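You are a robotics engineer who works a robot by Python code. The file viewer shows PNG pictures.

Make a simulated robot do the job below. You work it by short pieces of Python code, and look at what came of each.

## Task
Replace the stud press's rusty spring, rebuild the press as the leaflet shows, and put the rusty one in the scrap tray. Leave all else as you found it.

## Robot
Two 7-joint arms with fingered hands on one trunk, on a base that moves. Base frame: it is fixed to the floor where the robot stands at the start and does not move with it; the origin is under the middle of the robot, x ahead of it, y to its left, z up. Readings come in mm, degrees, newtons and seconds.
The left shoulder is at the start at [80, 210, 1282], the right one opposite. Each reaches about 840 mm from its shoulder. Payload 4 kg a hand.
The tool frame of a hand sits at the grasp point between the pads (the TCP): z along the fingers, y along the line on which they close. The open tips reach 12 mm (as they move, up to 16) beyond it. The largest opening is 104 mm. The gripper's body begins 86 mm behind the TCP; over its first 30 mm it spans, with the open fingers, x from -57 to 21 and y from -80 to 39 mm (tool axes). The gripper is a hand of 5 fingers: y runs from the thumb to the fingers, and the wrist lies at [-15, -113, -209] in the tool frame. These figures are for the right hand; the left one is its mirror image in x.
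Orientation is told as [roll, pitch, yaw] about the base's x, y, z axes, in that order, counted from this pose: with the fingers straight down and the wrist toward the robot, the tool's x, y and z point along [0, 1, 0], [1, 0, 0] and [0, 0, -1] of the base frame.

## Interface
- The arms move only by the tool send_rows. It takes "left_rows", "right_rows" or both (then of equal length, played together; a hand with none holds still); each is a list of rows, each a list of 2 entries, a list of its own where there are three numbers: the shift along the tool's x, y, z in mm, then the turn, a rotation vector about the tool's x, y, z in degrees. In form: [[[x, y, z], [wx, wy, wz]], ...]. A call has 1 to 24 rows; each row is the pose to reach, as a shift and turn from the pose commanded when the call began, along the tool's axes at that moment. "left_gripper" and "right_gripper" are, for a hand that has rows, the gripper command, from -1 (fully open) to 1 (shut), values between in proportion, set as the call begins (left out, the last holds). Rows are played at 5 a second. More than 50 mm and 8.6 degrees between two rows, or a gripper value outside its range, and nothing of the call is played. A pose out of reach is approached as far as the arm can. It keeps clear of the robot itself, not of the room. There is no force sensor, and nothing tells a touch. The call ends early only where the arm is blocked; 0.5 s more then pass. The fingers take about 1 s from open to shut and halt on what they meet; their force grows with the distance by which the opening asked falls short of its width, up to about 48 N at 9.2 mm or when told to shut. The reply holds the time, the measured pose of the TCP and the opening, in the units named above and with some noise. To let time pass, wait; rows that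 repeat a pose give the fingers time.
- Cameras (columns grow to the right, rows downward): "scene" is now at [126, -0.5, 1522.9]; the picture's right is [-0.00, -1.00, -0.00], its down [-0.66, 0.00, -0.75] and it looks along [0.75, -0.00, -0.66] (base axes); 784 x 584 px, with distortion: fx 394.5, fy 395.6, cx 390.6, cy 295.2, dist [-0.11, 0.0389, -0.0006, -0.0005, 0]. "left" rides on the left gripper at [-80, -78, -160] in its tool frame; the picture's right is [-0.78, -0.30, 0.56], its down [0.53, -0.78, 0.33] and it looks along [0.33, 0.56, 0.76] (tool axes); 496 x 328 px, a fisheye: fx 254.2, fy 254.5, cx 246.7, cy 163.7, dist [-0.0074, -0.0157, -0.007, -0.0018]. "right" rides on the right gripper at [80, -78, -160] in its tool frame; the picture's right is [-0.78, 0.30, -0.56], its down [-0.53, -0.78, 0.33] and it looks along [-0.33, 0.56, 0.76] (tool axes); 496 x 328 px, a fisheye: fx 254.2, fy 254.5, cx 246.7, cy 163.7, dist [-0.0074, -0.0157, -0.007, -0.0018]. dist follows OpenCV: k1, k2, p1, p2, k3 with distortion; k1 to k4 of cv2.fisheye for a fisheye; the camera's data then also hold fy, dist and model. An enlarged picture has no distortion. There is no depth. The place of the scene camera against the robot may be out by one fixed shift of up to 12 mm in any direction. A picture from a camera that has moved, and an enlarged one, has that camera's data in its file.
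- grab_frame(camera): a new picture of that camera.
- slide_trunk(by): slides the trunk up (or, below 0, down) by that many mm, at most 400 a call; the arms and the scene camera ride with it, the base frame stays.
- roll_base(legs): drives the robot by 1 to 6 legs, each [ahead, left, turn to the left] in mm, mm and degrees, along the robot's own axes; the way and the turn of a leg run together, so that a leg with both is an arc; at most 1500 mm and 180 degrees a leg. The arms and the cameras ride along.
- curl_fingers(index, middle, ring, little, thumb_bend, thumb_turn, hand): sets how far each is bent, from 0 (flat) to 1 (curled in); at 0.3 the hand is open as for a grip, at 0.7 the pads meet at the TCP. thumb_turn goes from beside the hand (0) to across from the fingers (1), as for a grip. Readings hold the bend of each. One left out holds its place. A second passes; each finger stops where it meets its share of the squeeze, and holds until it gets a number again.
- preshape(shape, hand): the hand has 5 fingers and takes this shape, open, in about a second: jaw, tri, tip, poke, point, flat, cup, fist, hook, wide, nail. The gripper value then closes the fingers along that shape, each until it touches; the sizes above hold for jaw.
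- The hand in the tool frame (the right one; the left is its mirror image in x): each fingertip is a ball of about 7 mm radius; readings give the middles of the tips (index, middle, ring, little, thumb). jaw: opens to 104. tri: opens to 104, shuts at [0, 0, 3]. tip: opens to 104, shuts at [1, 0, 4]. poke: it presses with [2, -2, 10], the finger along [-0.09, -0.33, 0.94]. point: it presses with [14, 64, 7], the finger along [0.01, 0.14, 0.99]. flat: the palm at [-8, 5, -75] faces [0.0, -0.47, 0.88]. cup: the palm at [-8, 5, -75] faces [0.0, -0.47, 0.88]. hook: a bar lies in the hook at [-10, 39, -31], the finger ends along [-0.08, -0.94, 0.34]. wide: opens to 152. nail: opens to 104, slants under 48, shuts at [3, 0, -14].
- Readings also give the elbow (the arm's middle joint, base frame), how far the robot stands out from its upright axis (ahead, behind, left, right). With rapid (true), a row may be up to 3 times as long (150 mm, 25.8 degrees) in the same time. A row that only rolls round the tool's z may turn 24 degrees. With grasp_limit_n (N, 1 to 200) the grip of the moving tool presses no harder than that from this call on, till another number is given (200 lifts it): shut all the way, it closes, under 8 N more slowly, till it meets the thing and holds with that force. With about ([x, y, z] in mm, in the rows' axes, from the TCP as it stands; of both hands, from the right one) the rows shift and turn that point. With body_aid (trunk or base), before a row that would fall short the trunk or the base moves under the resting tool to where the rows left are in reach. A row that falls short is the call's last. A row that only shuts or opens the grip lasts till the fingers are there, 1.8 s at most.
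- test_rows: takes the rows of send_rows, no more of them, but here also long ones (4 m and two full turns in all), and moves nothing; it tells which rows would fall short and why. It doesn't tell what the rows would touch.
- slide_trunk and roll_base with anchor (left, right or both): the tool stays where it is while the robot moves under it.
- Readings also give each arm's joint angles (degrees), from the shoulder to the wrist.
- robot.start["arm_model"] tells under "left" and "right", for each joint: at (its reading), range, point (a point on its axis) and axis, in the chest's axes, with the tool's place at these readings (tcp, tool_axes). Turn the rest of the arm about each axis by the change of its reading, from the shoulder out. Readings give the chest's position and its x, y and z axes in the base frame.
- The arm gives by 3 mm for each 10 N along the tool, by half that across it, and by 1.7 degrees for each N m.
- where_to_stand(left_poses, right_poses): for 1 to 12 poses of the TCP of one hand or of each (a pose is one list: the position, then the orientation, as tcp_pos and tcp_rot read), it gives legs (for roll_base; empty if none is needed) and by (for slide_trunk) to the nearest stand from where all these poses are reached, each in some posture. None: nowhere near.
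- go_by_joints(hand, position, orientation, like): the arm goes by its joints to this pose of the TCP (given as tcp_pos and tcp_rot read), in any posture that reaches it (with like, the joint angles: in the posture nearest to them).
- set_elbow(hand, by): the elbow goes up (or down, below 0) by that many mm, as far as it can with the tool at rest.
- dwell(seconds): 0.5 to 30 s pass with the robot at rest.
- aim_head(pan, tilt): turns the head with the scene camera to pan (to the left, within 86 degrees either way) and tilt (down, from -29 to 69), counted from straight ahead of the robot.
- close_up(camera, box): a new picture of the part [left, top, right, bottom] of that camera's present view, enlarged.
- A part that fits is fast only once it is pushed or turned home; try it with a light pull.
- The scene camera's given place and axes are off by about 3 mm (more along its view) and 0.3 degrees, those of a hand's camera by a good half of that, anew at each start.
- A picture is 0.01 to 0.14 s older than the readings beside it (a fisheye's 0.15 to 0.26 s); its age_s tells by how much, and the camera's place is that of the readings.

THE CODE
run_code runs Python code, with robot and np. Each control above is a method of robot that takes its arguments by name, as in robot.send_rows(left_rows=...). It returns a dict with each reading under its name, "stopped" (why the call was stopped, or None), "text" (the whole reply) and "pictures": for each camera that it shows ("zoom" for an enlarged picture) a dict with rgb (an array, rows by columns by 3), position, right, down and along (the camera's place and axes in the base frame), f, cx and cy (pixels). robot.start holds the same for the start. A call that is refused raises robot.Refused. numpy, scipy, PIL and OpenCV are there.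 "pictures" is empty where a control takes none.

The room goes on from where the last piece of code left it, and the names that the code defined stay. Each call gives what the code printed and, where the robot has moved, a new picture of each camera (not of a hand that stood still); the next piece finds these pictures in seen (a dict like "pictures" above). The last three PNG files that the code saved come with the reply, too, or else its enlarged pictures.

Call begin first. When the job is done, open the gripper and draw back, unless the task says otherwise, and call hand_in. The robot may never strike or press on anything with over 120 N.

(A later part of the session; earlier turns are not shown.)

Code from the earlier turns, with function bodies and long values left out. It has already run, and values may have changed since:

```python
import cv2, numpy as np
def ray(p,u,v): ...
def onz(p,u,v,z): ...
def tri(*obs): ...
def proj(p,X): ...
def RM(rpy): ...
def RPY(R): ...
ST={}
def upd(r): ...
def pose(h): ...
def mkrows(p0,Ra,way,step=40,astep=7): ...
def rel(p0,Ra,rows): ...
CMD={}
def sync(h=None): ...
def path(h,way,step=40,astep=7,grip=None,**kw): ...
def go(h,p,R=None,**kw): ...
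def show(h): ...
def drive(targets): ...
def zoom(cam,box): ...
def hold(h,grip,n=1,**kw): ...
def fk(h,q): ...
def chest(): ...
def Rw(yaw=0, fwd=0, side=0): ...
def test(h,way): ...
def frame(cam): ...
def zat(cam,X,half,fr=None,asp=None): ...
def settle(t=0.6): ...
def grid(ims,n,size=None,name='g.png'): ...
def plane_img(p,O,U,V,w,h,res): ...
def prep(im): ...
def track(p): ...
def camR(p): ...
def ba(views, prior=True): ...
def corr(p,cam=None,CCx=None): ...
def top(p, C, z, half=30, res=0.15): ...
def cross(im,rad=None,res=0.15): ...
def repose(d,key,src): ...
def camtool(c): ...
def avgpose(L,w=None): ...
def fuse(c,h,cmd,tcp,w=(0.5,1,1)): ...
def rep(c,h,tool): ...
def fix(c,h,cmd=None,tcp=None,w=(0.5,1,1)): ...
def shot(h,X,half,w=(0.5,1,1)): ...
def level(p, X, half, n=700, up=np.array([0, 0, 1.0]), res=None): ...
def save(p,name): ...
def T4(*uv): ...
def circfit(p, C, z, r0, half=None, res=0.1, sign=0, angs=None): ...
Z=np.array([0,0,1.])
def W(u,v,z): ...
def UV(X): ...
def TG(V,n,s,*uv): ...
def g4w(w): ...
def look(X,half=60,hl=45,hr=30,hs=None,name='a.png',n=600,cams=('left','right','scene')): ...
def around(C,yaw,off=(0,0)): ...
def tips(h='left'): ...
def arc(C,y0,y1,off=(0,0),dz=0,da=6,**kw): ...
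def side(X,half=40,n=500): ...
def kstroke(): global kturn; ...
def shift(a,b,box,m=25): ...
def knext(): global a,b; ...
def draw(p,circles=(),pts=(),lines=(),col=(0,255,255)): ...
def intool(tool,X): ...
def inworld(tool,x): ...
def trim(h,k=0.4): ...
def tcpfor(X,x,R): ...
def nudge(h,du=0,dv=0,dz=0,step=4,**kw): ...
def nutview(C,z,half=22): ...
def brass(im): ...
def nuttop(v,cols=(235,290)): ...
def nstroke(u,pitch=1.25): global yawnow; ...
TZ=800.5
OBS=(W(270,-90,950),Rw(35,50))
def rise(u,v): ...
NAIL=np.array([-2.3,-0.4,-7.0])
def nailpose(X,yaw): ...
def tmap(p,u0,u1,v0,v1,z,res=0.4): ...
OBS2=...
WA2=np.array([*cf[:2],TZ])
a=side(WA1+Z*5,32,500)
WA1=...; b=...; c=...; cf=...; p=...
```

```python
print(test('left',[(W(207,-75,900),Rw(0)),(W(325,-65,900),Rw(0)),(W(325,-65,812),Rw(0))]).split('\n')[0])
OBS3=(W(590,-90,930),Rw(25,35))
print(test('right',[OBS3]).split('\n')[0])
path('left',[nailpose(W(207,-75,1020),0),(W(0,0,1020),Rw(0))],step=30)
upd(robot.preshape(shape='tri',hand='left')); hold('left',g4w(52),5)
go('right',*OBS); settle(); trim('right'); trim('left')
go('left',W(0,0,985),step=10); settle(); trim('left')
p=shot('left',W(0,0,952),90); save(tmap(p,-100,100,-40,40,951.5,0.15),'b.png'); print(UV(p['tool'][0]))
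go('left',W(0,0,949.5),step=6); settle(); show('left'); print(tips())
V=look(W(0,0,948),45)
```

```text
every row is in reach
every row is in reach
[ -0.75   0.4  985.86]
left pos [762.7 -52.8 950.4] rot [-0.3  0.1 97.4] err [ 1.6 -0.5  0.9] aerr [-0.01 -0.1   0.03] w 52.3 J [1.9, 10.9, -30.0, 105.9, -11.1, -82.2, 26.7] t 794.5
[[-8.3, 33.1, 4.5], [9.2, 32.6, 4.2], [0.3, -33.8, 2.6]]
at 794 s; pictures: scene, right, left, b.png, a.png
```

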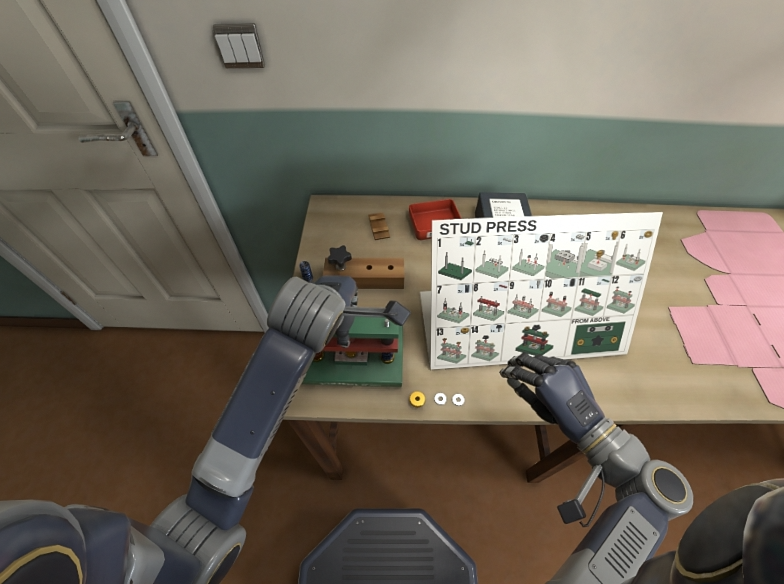

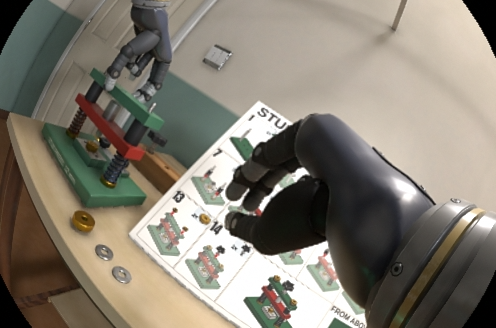

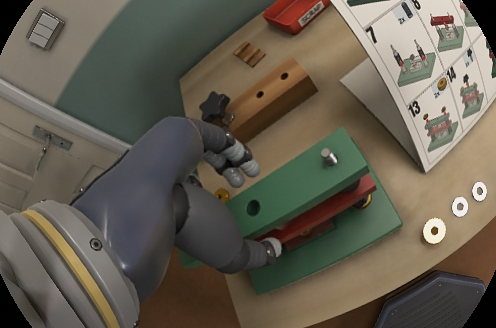

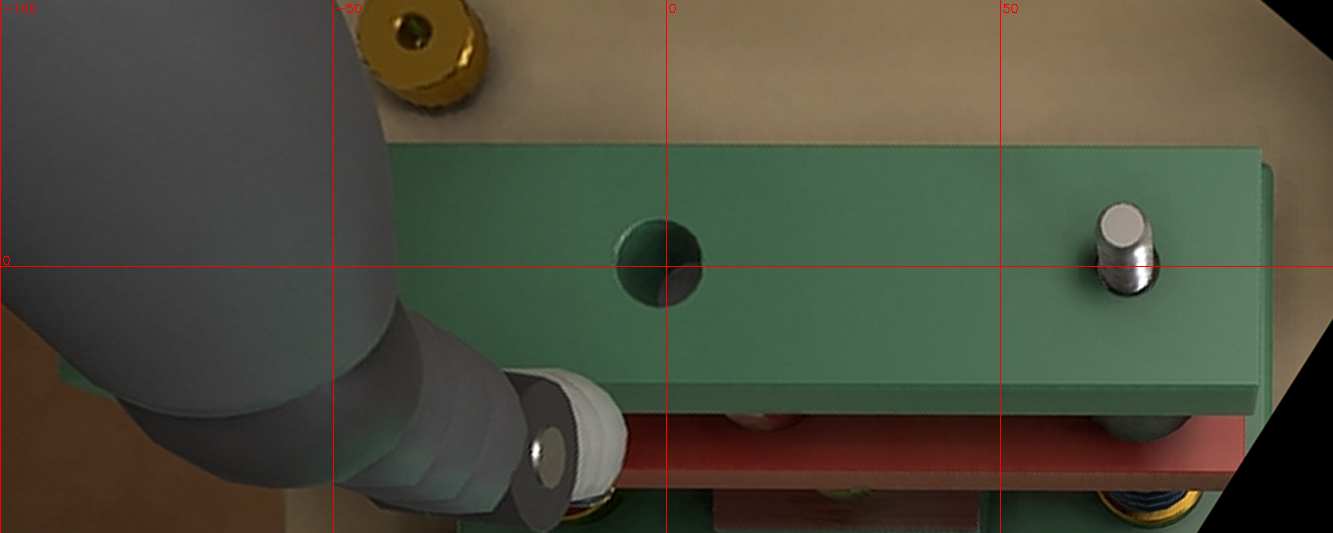

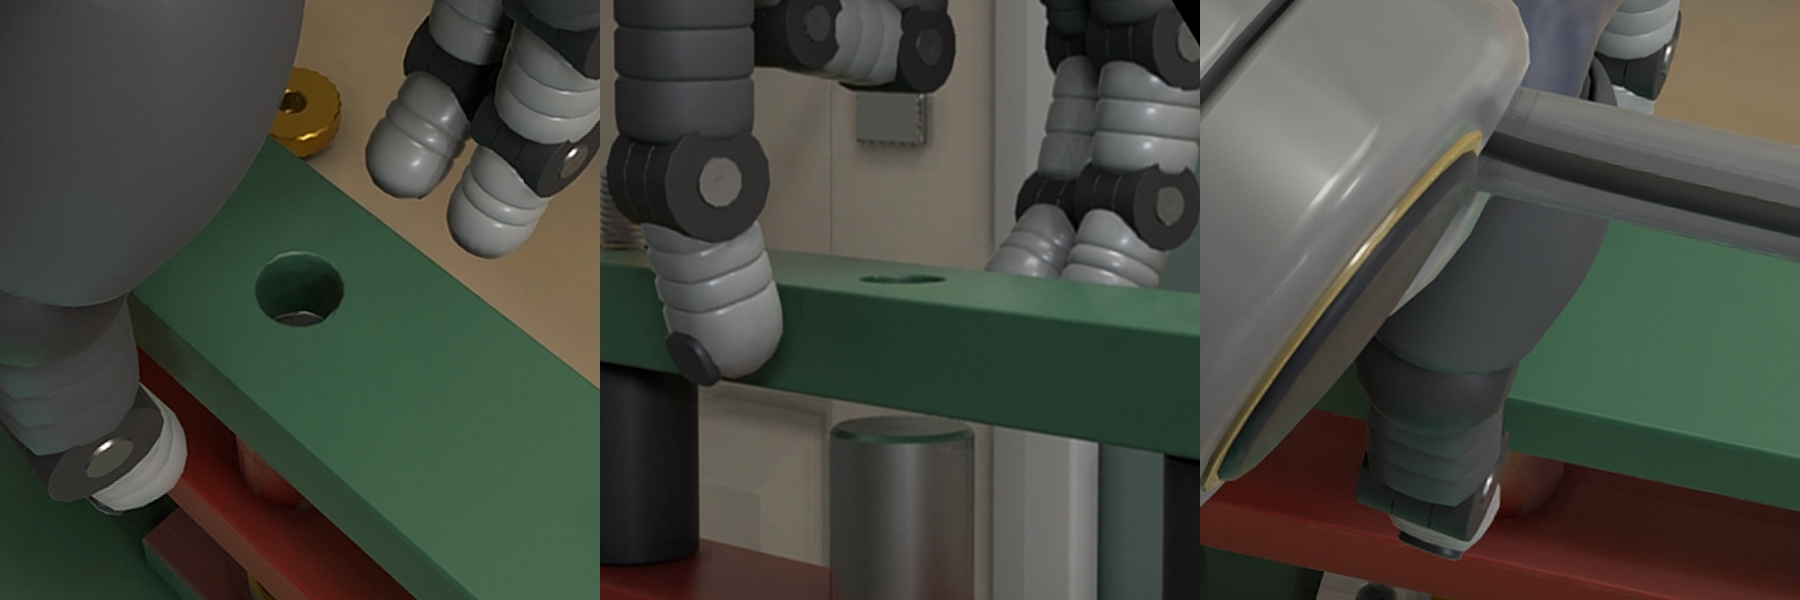

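```python
hold('left',1,5,grasp_limit_n=30); settle(); show('left'); print(tips())
TOPG=dict(cmd=CMD['left'],pic=shot('left',W(35,0,952),75))
a=side(W(0,0,950),100,700)
nudge('left',dz=8,step=1.5); settle(); show('left'); print(tips())
b=side(W(0,0,950),100,700)
grid([a,b],2,None,'a.png')
```

```text
left pos [761.4 -52.9 950.3] rot [-0.3  0.1 97.3] err [ 0.3 -0.6  0.8] aerr [-0.01 -0.1  -0.07] w 26.2 J [1.9, 10.9, -30.0, 105.9, -11.0, -82.2, 26.6] t 797.0
[[-8.6, 22.1, 3.8], [9.1, 22.1, 4.5], [-0.5, -23.0, 2.9]]
left pos [763.1 -52.2 955.8] rot [-0.3  0.2 97.4] err [ 2.   0.1 -1.7] aerr [-0.11 -0.11  0.03] w 25.3 J [1.7, 11.5, -30.0, 106.5, -10.9, -83.4, 26.7] t 799.1
[[-8.6, 22.1, 3.8], [9.1, 22.1, 4.5], [-0.5, -23.0, 2.9]]
at 799 s; pictures: scene, left, a.png
```

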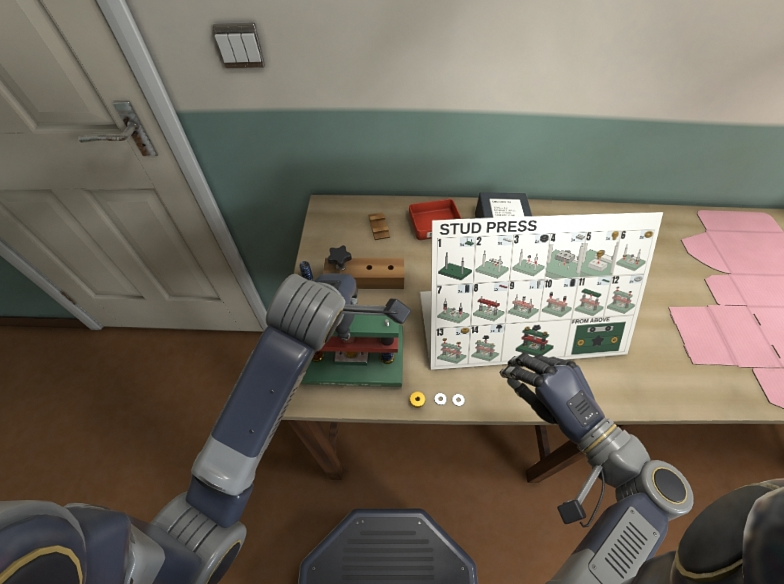

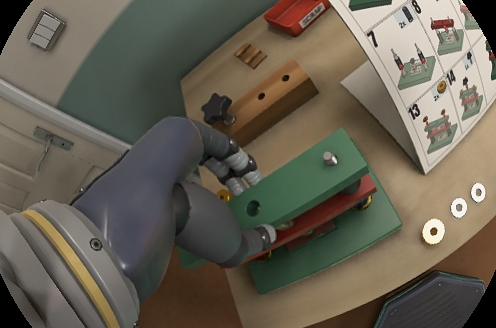

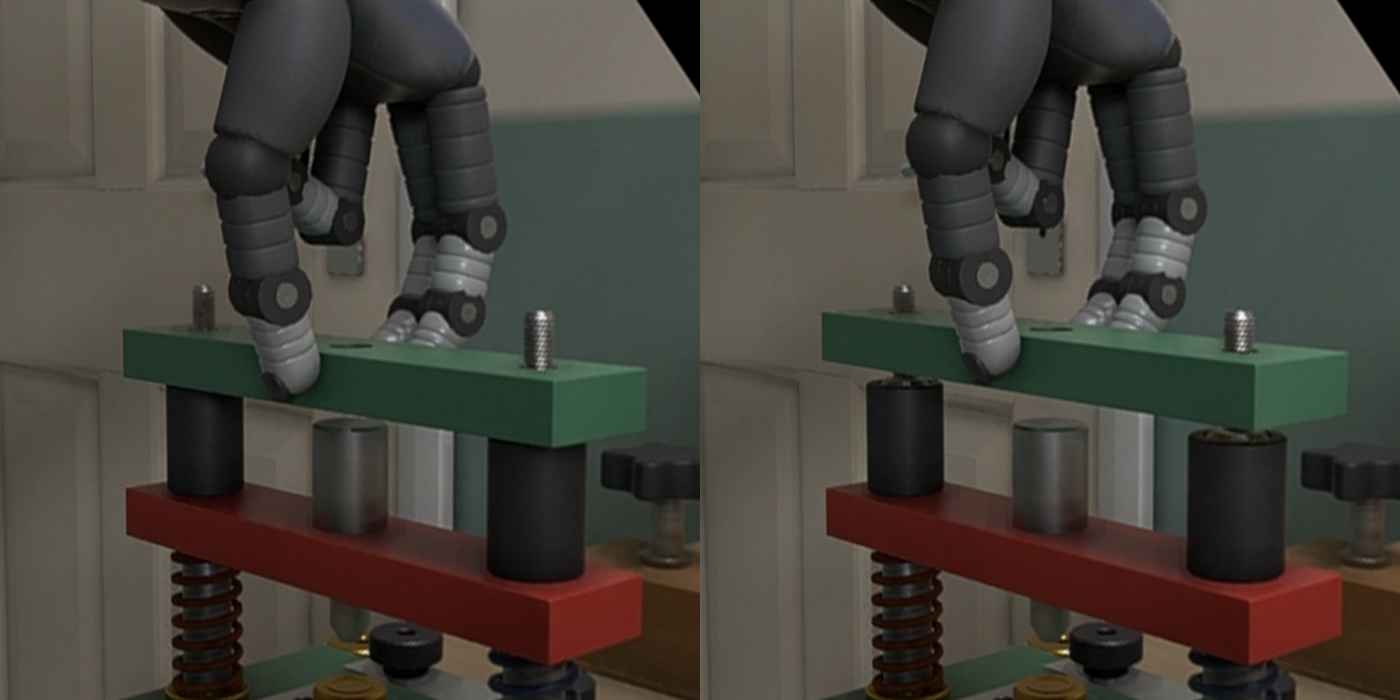

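```python
nudge('left',dz=12,step=1.5); settle(); show('left'); a=side(W(0,0,950),100,700)
nudge('left',dz=25,step=2); settle(); show('left'); print(tips())
b=side(W(0,0,950),100,700)
grid([a,b],2,None,'a.png')
```

```text
left pos [762.1 -50.8 970.6] rot [-0.3  0.2 97.4] err [1.  1.5 1.1] aerr [-0.11 -0.11  0.03] w 25.6 J [1.3, 13.2, -29.8, 107.9, -10.2, -86.3, 26.6] t 801.6
left pos [762.8 -52.2 994.3] rot [-0.3  0.2 97.4] err [ 1.7  0.1 -0.2] aerr [-0.11 -0.11  0.03] w 24.8 J [0.4, 16.6, -29.4, 110.1, -8.9, -91.7, 26.6] t 805.1
[[-9.0, 21.3, 4.6], [7.4, 21.9, 4.0], [-0.6, -23.0, 3.3]]
at 805 s; pictures: scene, left, a.png
```

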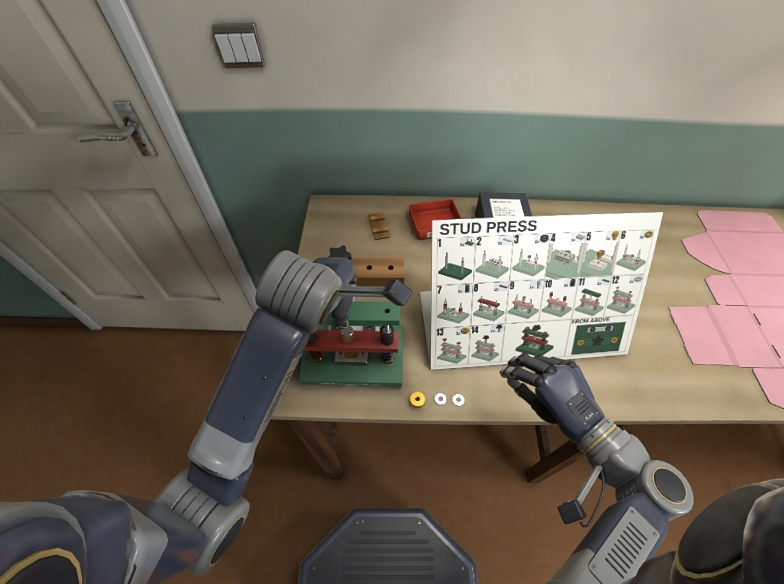

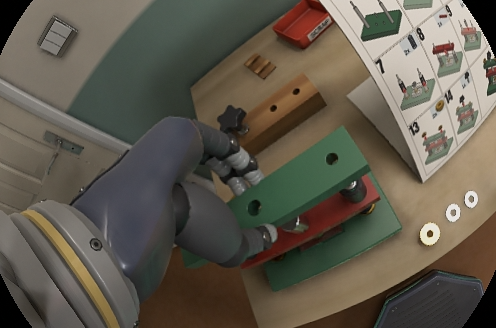

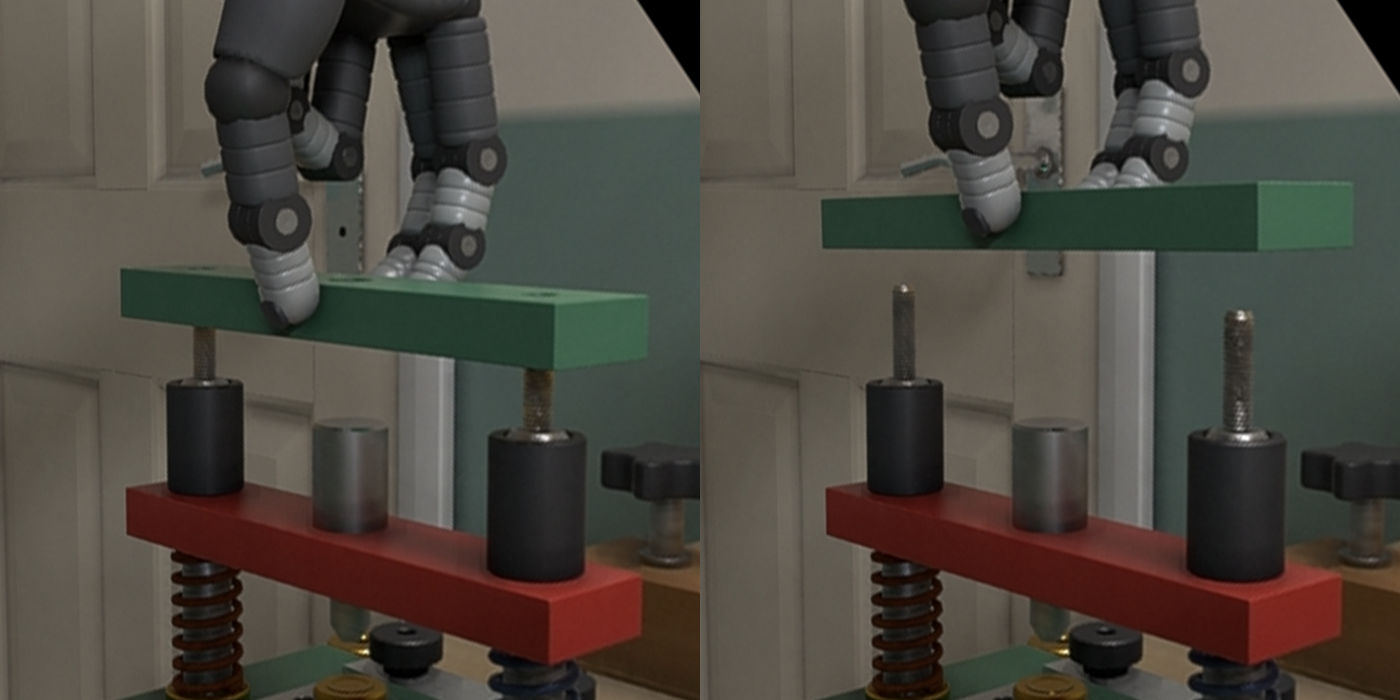

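```python
go('right',*OBS3); settle(); trim('right'); show('right')
BARP=W(328,-65,0)
path('left',[(W(0,-65,1000),None),(W(328,-65,1000),None),(W(328,-65,850),None)],step=18); settle(); trim('left')
go('left',W(328,-65,821),step=5); settle(); show('left'); print(tips())
a=side(W(328,-65,815),110,700)
save(a,'a.png')
```

```text
right pos [1357.8  -66.2  929.5] rot [  0.1 -34.8 122.3] err [-0.08  0.02 -0.36] aerr [-0.11 -0.02 -0.  ] w 5.3 J [68.2, 27.3, 16.0, 60.0, 63.0, -104.0, -98.7] t 808.1
left pos [1094.   -76.2  822. ] rot [-0.2  0.1 97.4] err [-0.7 -1.1  1. ] aerr [ 0.02  0.01 -0.02] w 24.7 J [-54.8, 45.6, -37.0, 34.4, -12.0, -68.7, 86.9] t 819.0
[[-8.0, 21.7, 4.9], [8.2, 21.2, 4.0], [-0.6, -23.0, 3.3]]
at 819 s; pictures: scene, right, left, a.png
```

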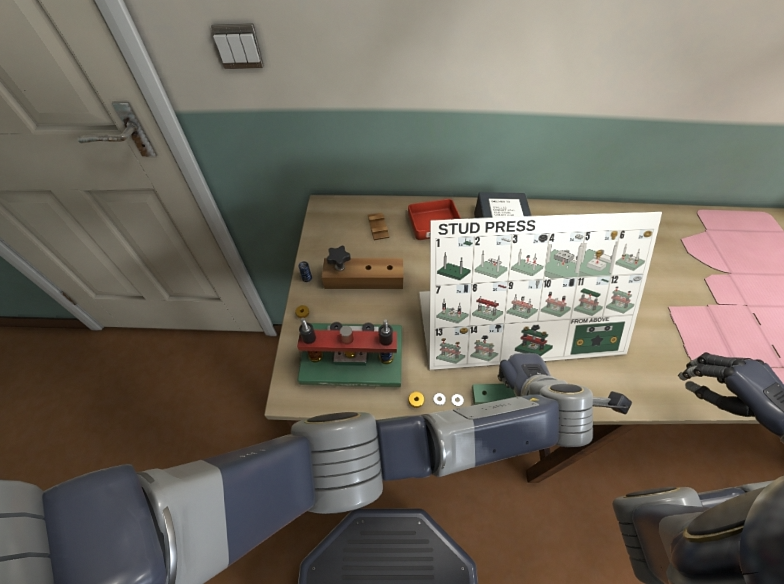

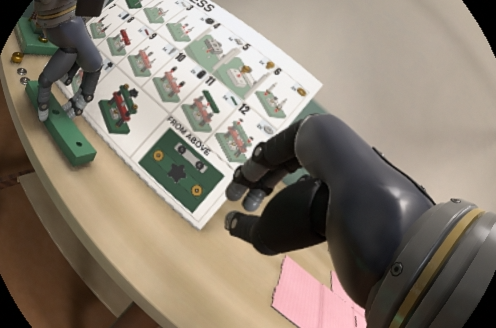

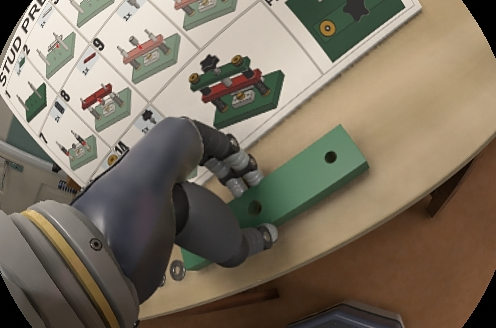

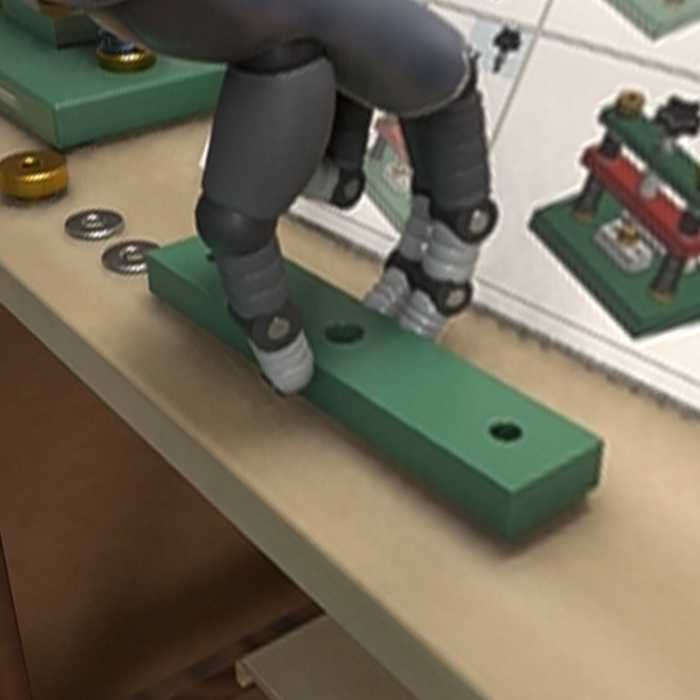

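```python
go('left',W(328,-65,814.5),step=1.5); settle(); hold('left',g4w(50),4); settle()
nudge('left',dz=35,step=8); settle()
p=shot('left',W(360,-65,816),80); save(tmap(p,230,430,-110,-20,815.5,0.2),'b.png')
path('left',[(W(328,-65,1010),None),(W(70,-65,1010),None),(W(70,0,1010),Rw(-15))],step=35,grip=g4w(42))
go('right',*OBS); settle(); trim('right'); trim('left')
go('left',*around(W(70,0,965),-15,(0,0.7)),step=12); settle(); trim('left')
go('left',*around(W(70,0,930),-15,(0,0.7)),step=7); settle(); show('left'); print(tips())
V=look(W(70,0,930),45,cams=('left','right'))
save(tmap(shot('scene',W(-80,50,800),130),-200,150,-140,280,TZ,0.5),'c.png')
```

```text
left pos [830.1 -42.7 930.8] rot [ 0.1 -0.2 82.1] err [-0.53  0.01  0.8 ] aerr [ 0.21  0.07 -0.2 ] w 40.0 J [-0.5, 14.9, -36.4, 98.4, -4.8, -75.7, 22.2] t 836.4
[[-7.9, 27.4, 4.3], [8.9, 28.2, 3.9], [0.3, -29.0, 2.9]]
at 836 s; pictures: scene, right, left, b.png, a.png, c.png
```

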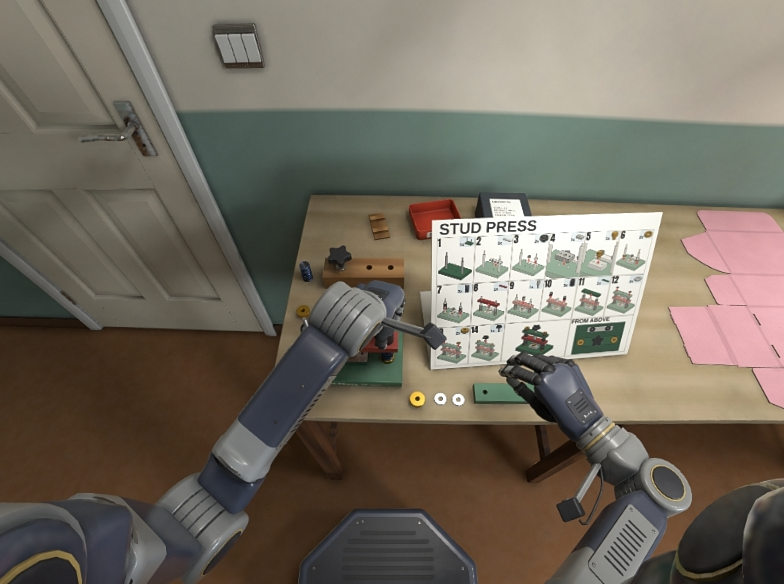

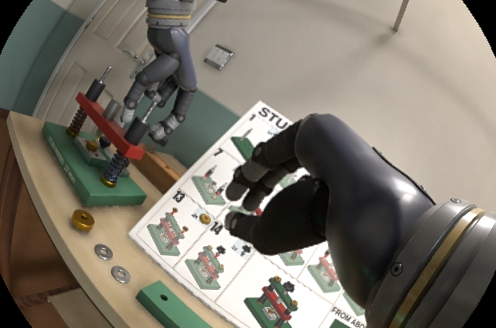

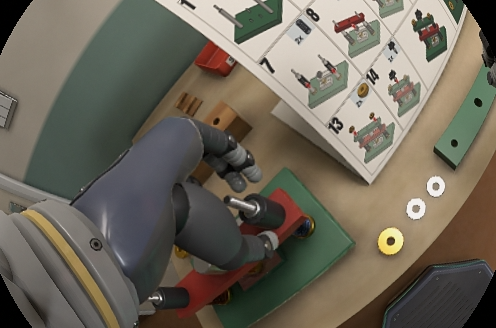

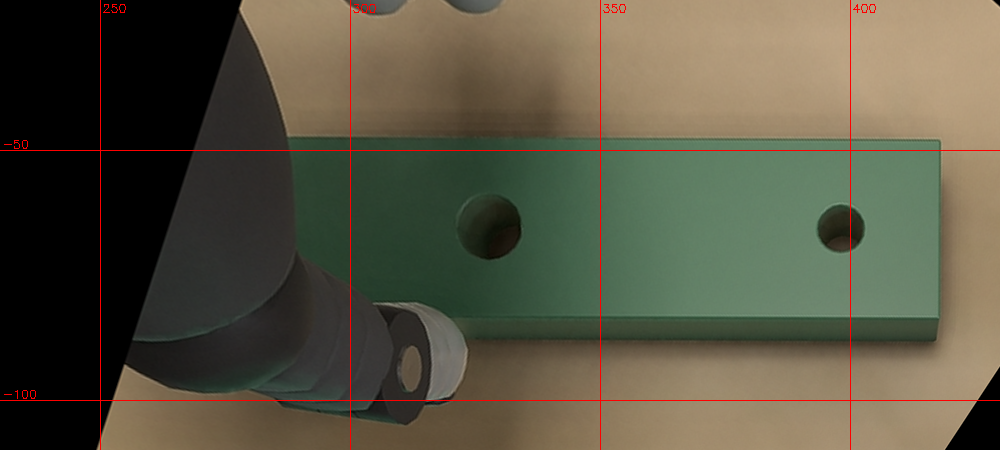

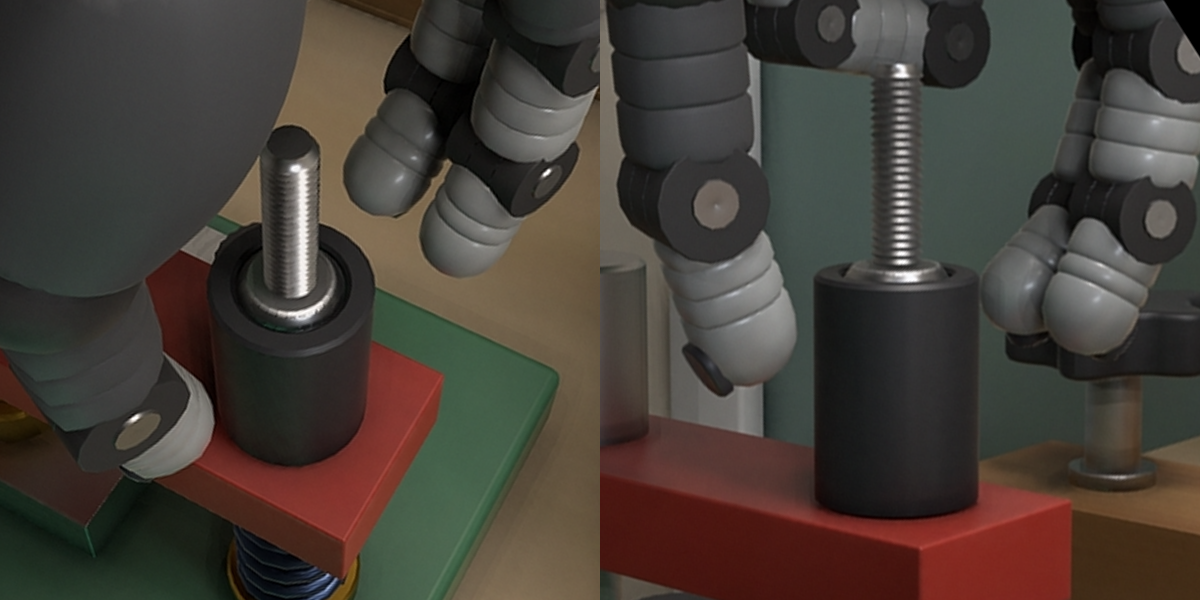

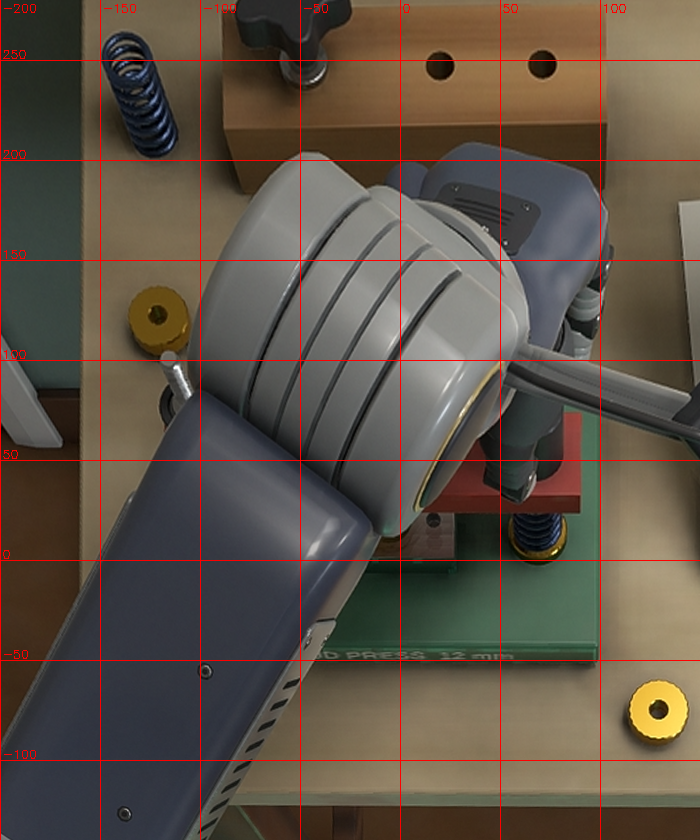

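```python
nudge('left',dz=-3); hold('left',1,5,grasp_limit_n=12); settle(); show('left'); print(tips())
a=side(W(70,0,945),55,500)
nudge('left',dz=20,step=2); settle(); b=side(W(70,0,945),55,500); show('left')
nudge('left',dz=62,step=4); settle(); c=side(W(70,0,975),55,500); show('left'); print(tips())
grid([a,b,c],3,None,'a.png')
```

```text
left pos [831.3 -43.  929.3] rot [ 0.  -0.2 82.1] err [ 0.67 -0.29  2.3 ] aerr [ 0.2  -0.03 -0.2 ] w 14.3 J [-0.4, 14.5, -36.4, 98.1, -4.9, -75.0, 22.1] t 839.8
[[-8.7, 12.3, 5.1], [9.1, 13.9, 4.5], [1.8, -18.7, 2.5]]
left pos [830.8 -42.9 948.3] rot [ 0.1 -0.2 82.2] err [ 0.17 -0.19  1.3 ] aerr [ 0.21  0.07 -0.1 ] w 13.9 J [-1.0, 16.6, -36.1, 100.2, -4.0, -78.9, 22.2] t 842.7
left pos [ 830.9  -42.2 1010.2] rot [ 0.1 -0.2 82.2] err [0.27 0.51 1.2 ] aerr [ 0.21  0.07 -0.1 ] w 13.7 J [-3.3, 24.3, -34.3, 105.5, -0.4, -91.0, 23.0] t 846.8
[[-9.0, 10.1, 5.0], [9.3, 12.9, 4.0], [1.8, -18.7, 2.5]]
at 847 s; pictures: scene, left, a.png
```

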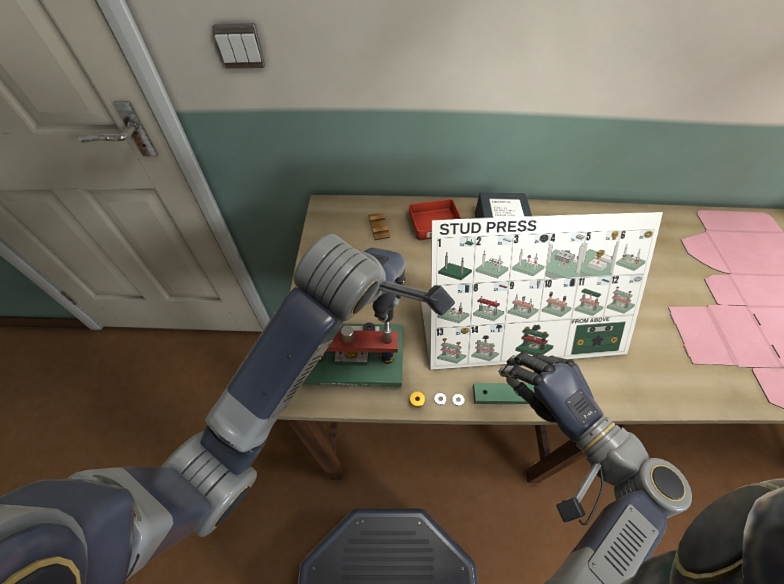

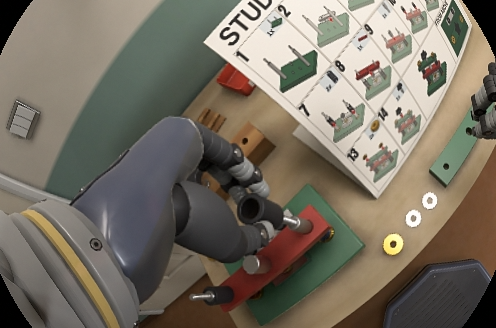

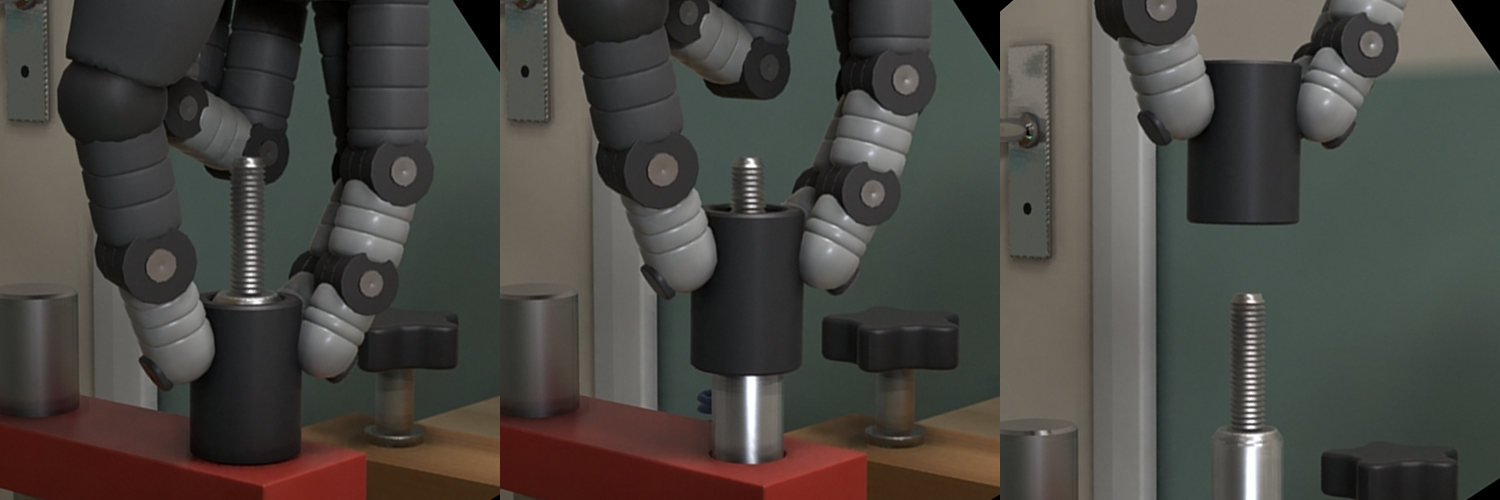

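```python
way=[(W(20,20,1020),Rw(-25)),(W(22,211,1020),None),(W(22,211,885),None)]
t=test('left',way+[(W(22,211,870),None)]); print(t.split('\n')[0])
if t.startswith('every'):
    path('left',way,step=22); settle(); trim('left')
    go('left',W(22,211,875),step=3); settle(); show('left')
    V=look(W(22,211,855),45,n=500)
```

```text
every row is in reach
left pos [755.8 161.2 876.1] rot [ 0.   0.  72.4] err [-0.31  1.41  1.1 ] aerr [ 0.03 -0.03  0.02] w 14.2 J [-3.1, 47.7, -24.4, 39.1, 23.8, -47.7, -10.1] t 853.4
at 853 s; pictures: scene, left, a.png
```

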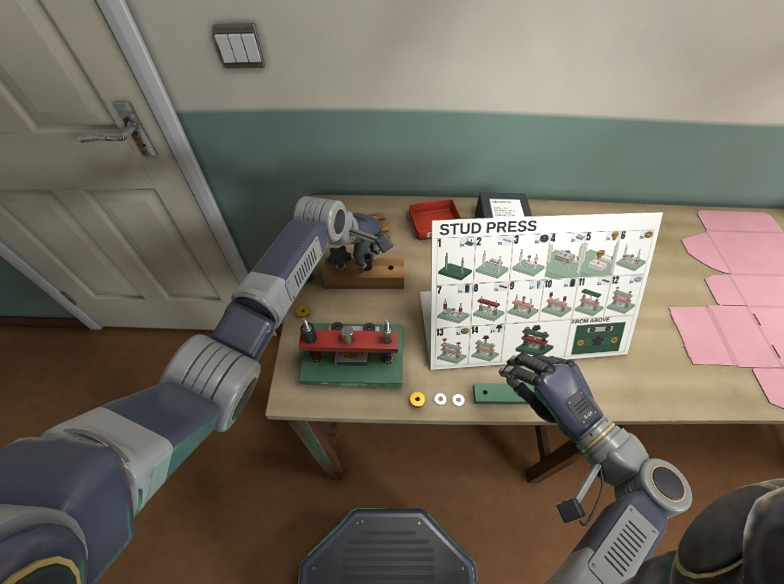

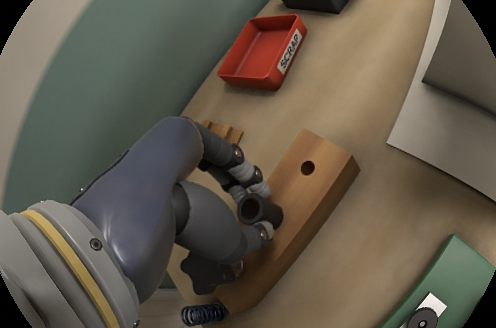

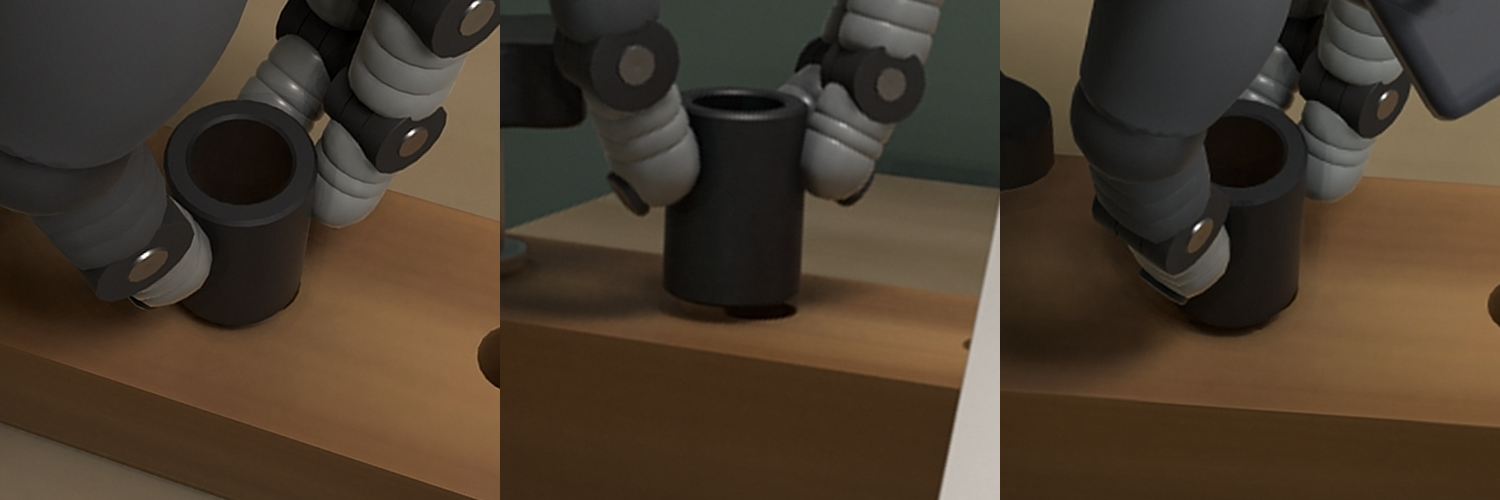

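```python
nudge('left',3,2,0); nudge('left',dz=-4,step=1.5); settle(); a=side(W(22,211,860),45,500)
hold('left',g4w(40),4); settle(); b=side(W(22,211,860),45,500)
nudge('left',dz=35,step=7); settle()
p=shot('left',W(22,211,878),28); cf=circfit(p,W(23,211,0),878.7,9,angs=np.arange(0,360,4)); print(UV([*cf[:2],0]),cf[2]); SL2=np.array([*cf[:2],878.7])
c=cross(top(p,SL2,878.7,25,0.1),[9,12.4],0.1)
path('left',[(W(22,211,1020),None),(W(-70,0,1020),Rw(-15))],step=30); settle(); trim('left')
SOFF=(0,1.5)
go('left',*around(W(-70,0,965),-15,SOFF),step=12); settle(); trim('left')
go('left',*around(W(-70,0,926),-15,SOFF),step=7); settle(); show('left')
V=look(W(-70,0,930),45,cams=('left','right'))
grid([a,b,c],3,None,'b.png')
```

```text
[ 22.37 211.73   0.  ] 8.55918973624296
left pos [691.2 -59.2 926.3] rot [-0.1  0.2 82.4] err [-0.67  0.51  0.3 ] aerr [-0.21 -0.07  0.1 ] w 40.5 J [18.7, 5.1, -25.3, 106.2, 7.8, -74.2, -8.4] t 867.3
at 867 s; pictures: scene, left, a.png, b.png
```

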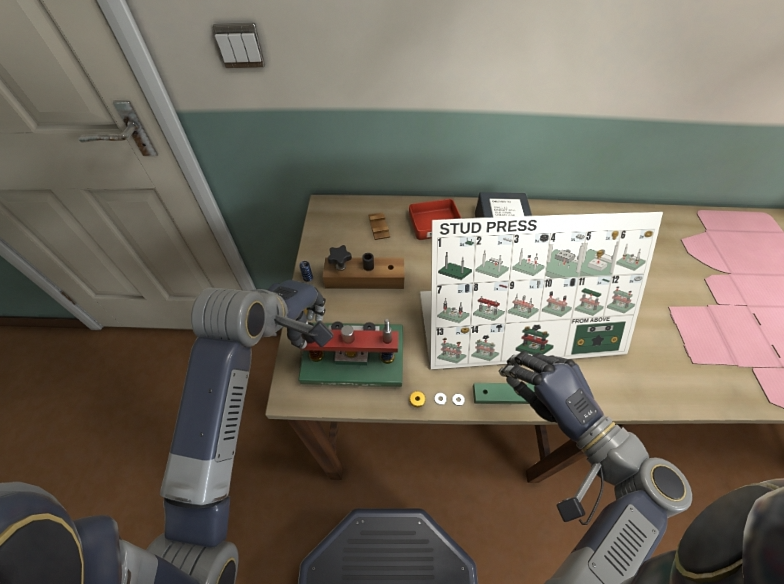

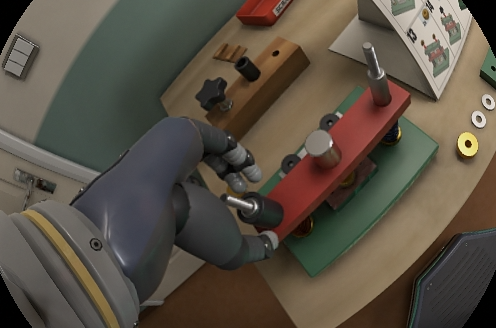

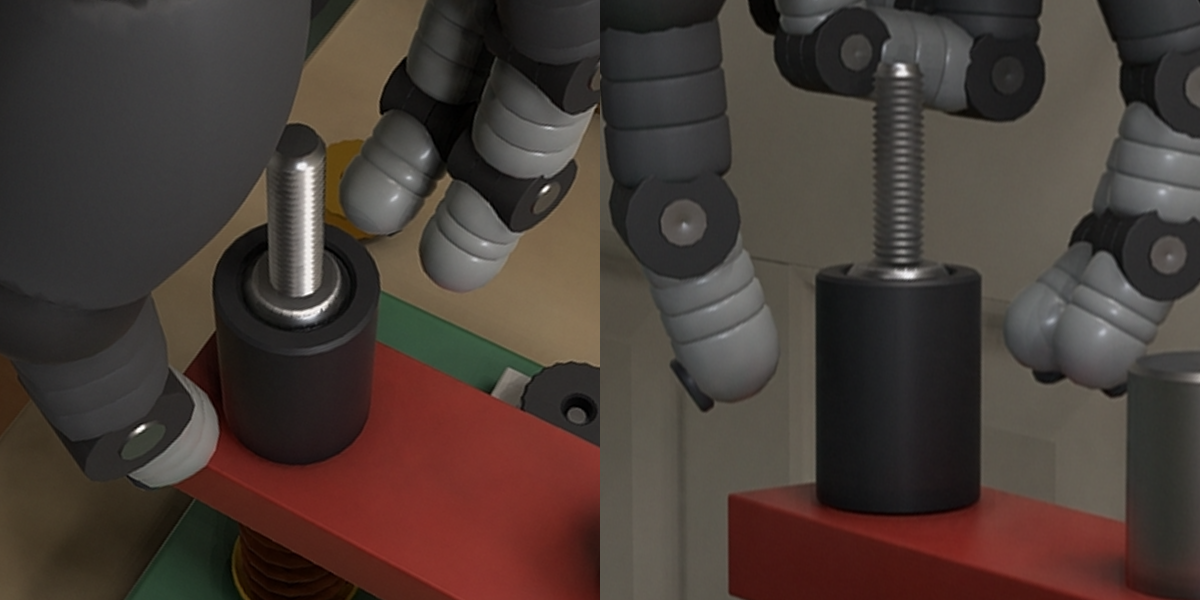

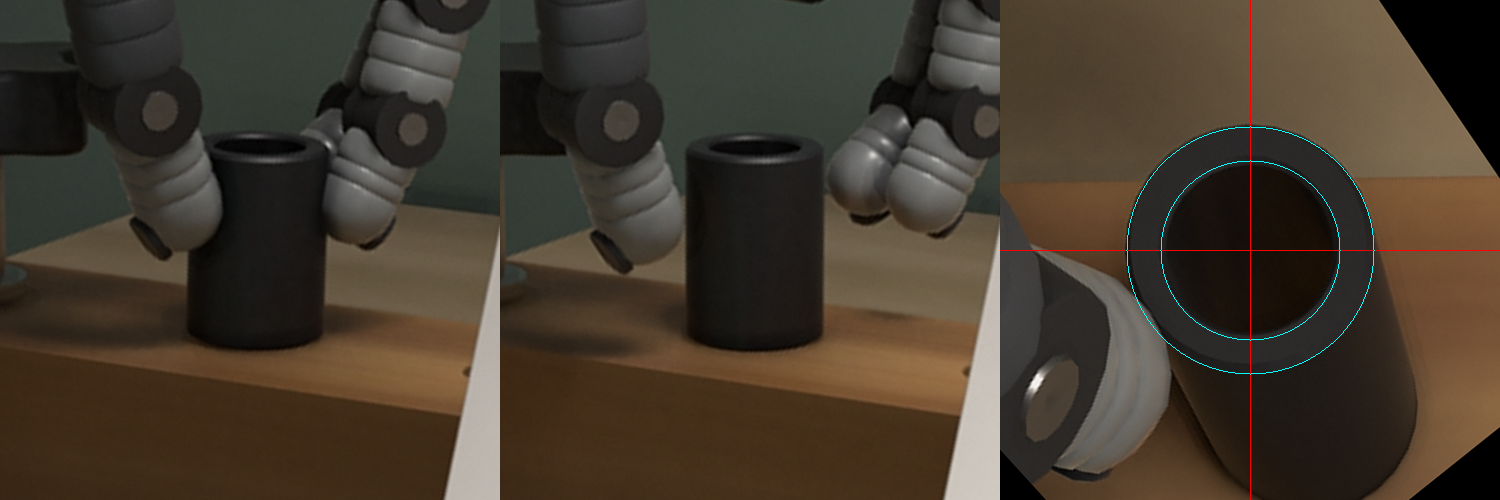

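```python
hold('left',1,5,grasp_limit_n=12); settle(); print(tips(),ST['left_grip_width'])
nudge('left',dz=20,step=2); settle(); b=side(W(-70,0,945),55,500); show('left')
nudge('left',dz=63,step=4); settle(); c=side(W(-70,0,975),55,500); show('left'); print(tips())
way=[(W(-127,-62,1010),Rw(0)),(W(-127,-62,845),None)]
t=test('left',way+[(W(-127,-62,826),None)]); print(t.split('\n')[0])
grid([b,c],2,None,'a.png')
```

```text
[[-8.8, 14.2, 3.3], [8.7, 13.0, 3.5], [0.1, -18.6, 3.4]] 16.2
left pos [692.1 -59.4 946.3] rot [-0.1  0.2 82.4] err [0.23 0.31 0.3 ] aerr [-0.21 -0.07  0.1 ] w 16.1 J [18.2, 7.2, -25.2, 108.5, 8.2, -78.3, -7.2] t 873.1
left pos [ 691.9  -60.1 1010.3] rot [ 0.   0.2 82.4] err [ 0.03 -0.39  1.3 ] aerr [-0.2   0.03  0.1 ] w 16.0 J [19.0, 16.2, -27.6, 114.2, 11.0, -91.3, -1.9] t 877.2
[[-8.8, 14.2, 3.3], [8.7, 13.0, 3.5], [0.1, -18.6, 3.4]]
every row is in reach
at 877 s; pictures: scene, left, a.png
```

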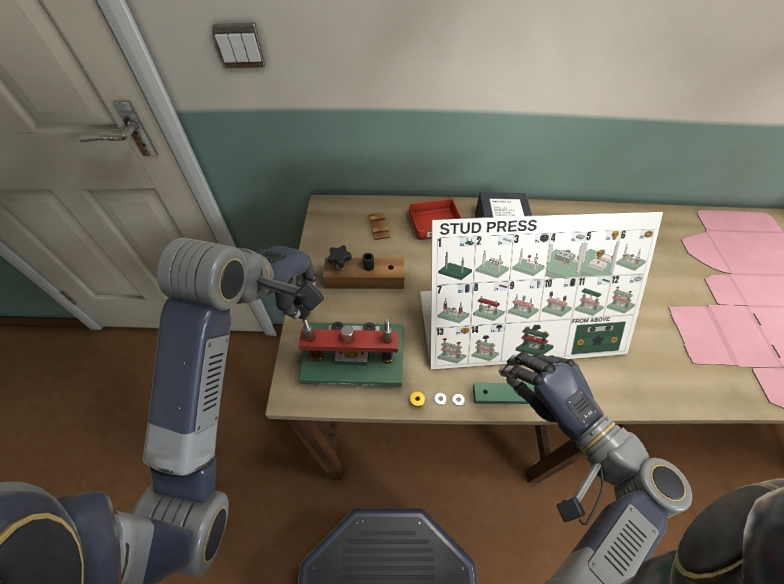

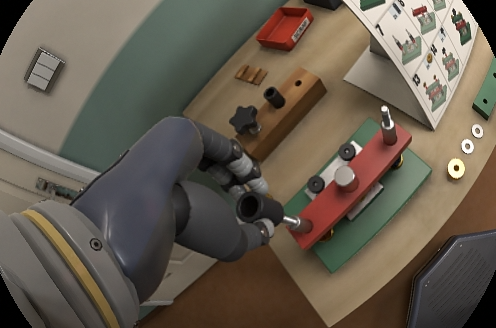

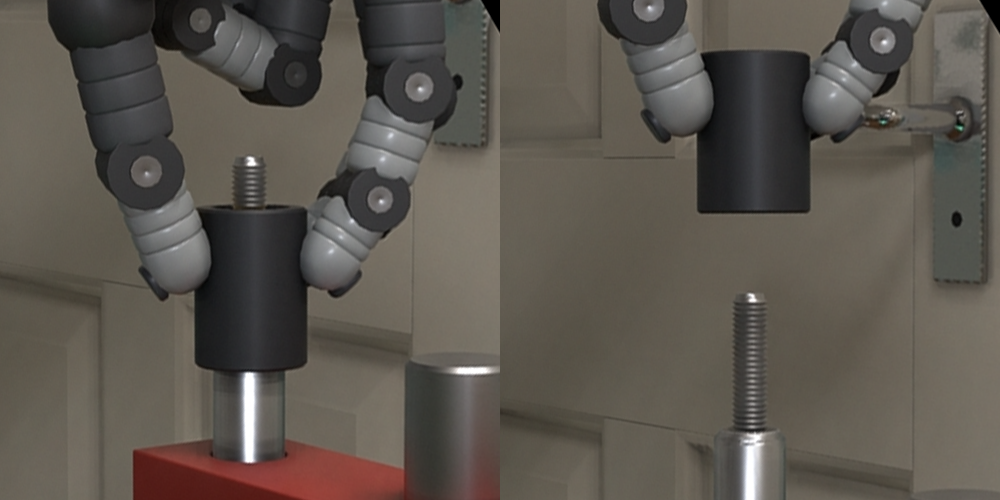

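```python
path('left',[(W(-128,-68,1010),Rw(0)),(W(-128,-68,845),None)],step=20); settle(); trim('left')
go('left',W(-128,-68,831),step=4); settle(); show('left'); a=side(W(-128,-70,815),45,500)
go('left',W(-128,-68,826.5),step=1.5); settle(); b=side(W(-128,-70,815),45,500)
grid([a,b],2,None,'a.png')
```

```text
left pos [ 641.4 -135.9  832.9] rot [ 0.  -0.1 97.1] err [-1.38  0.11  1.9 ] aerr [ 0.08  0.01 -0.13] w 15.2 J [25.1, -16.5, -17.4, 104.3, 2.4, -51.9, -12.2] t 882.8
at 884 s; pictures: scene, left, a.png
```

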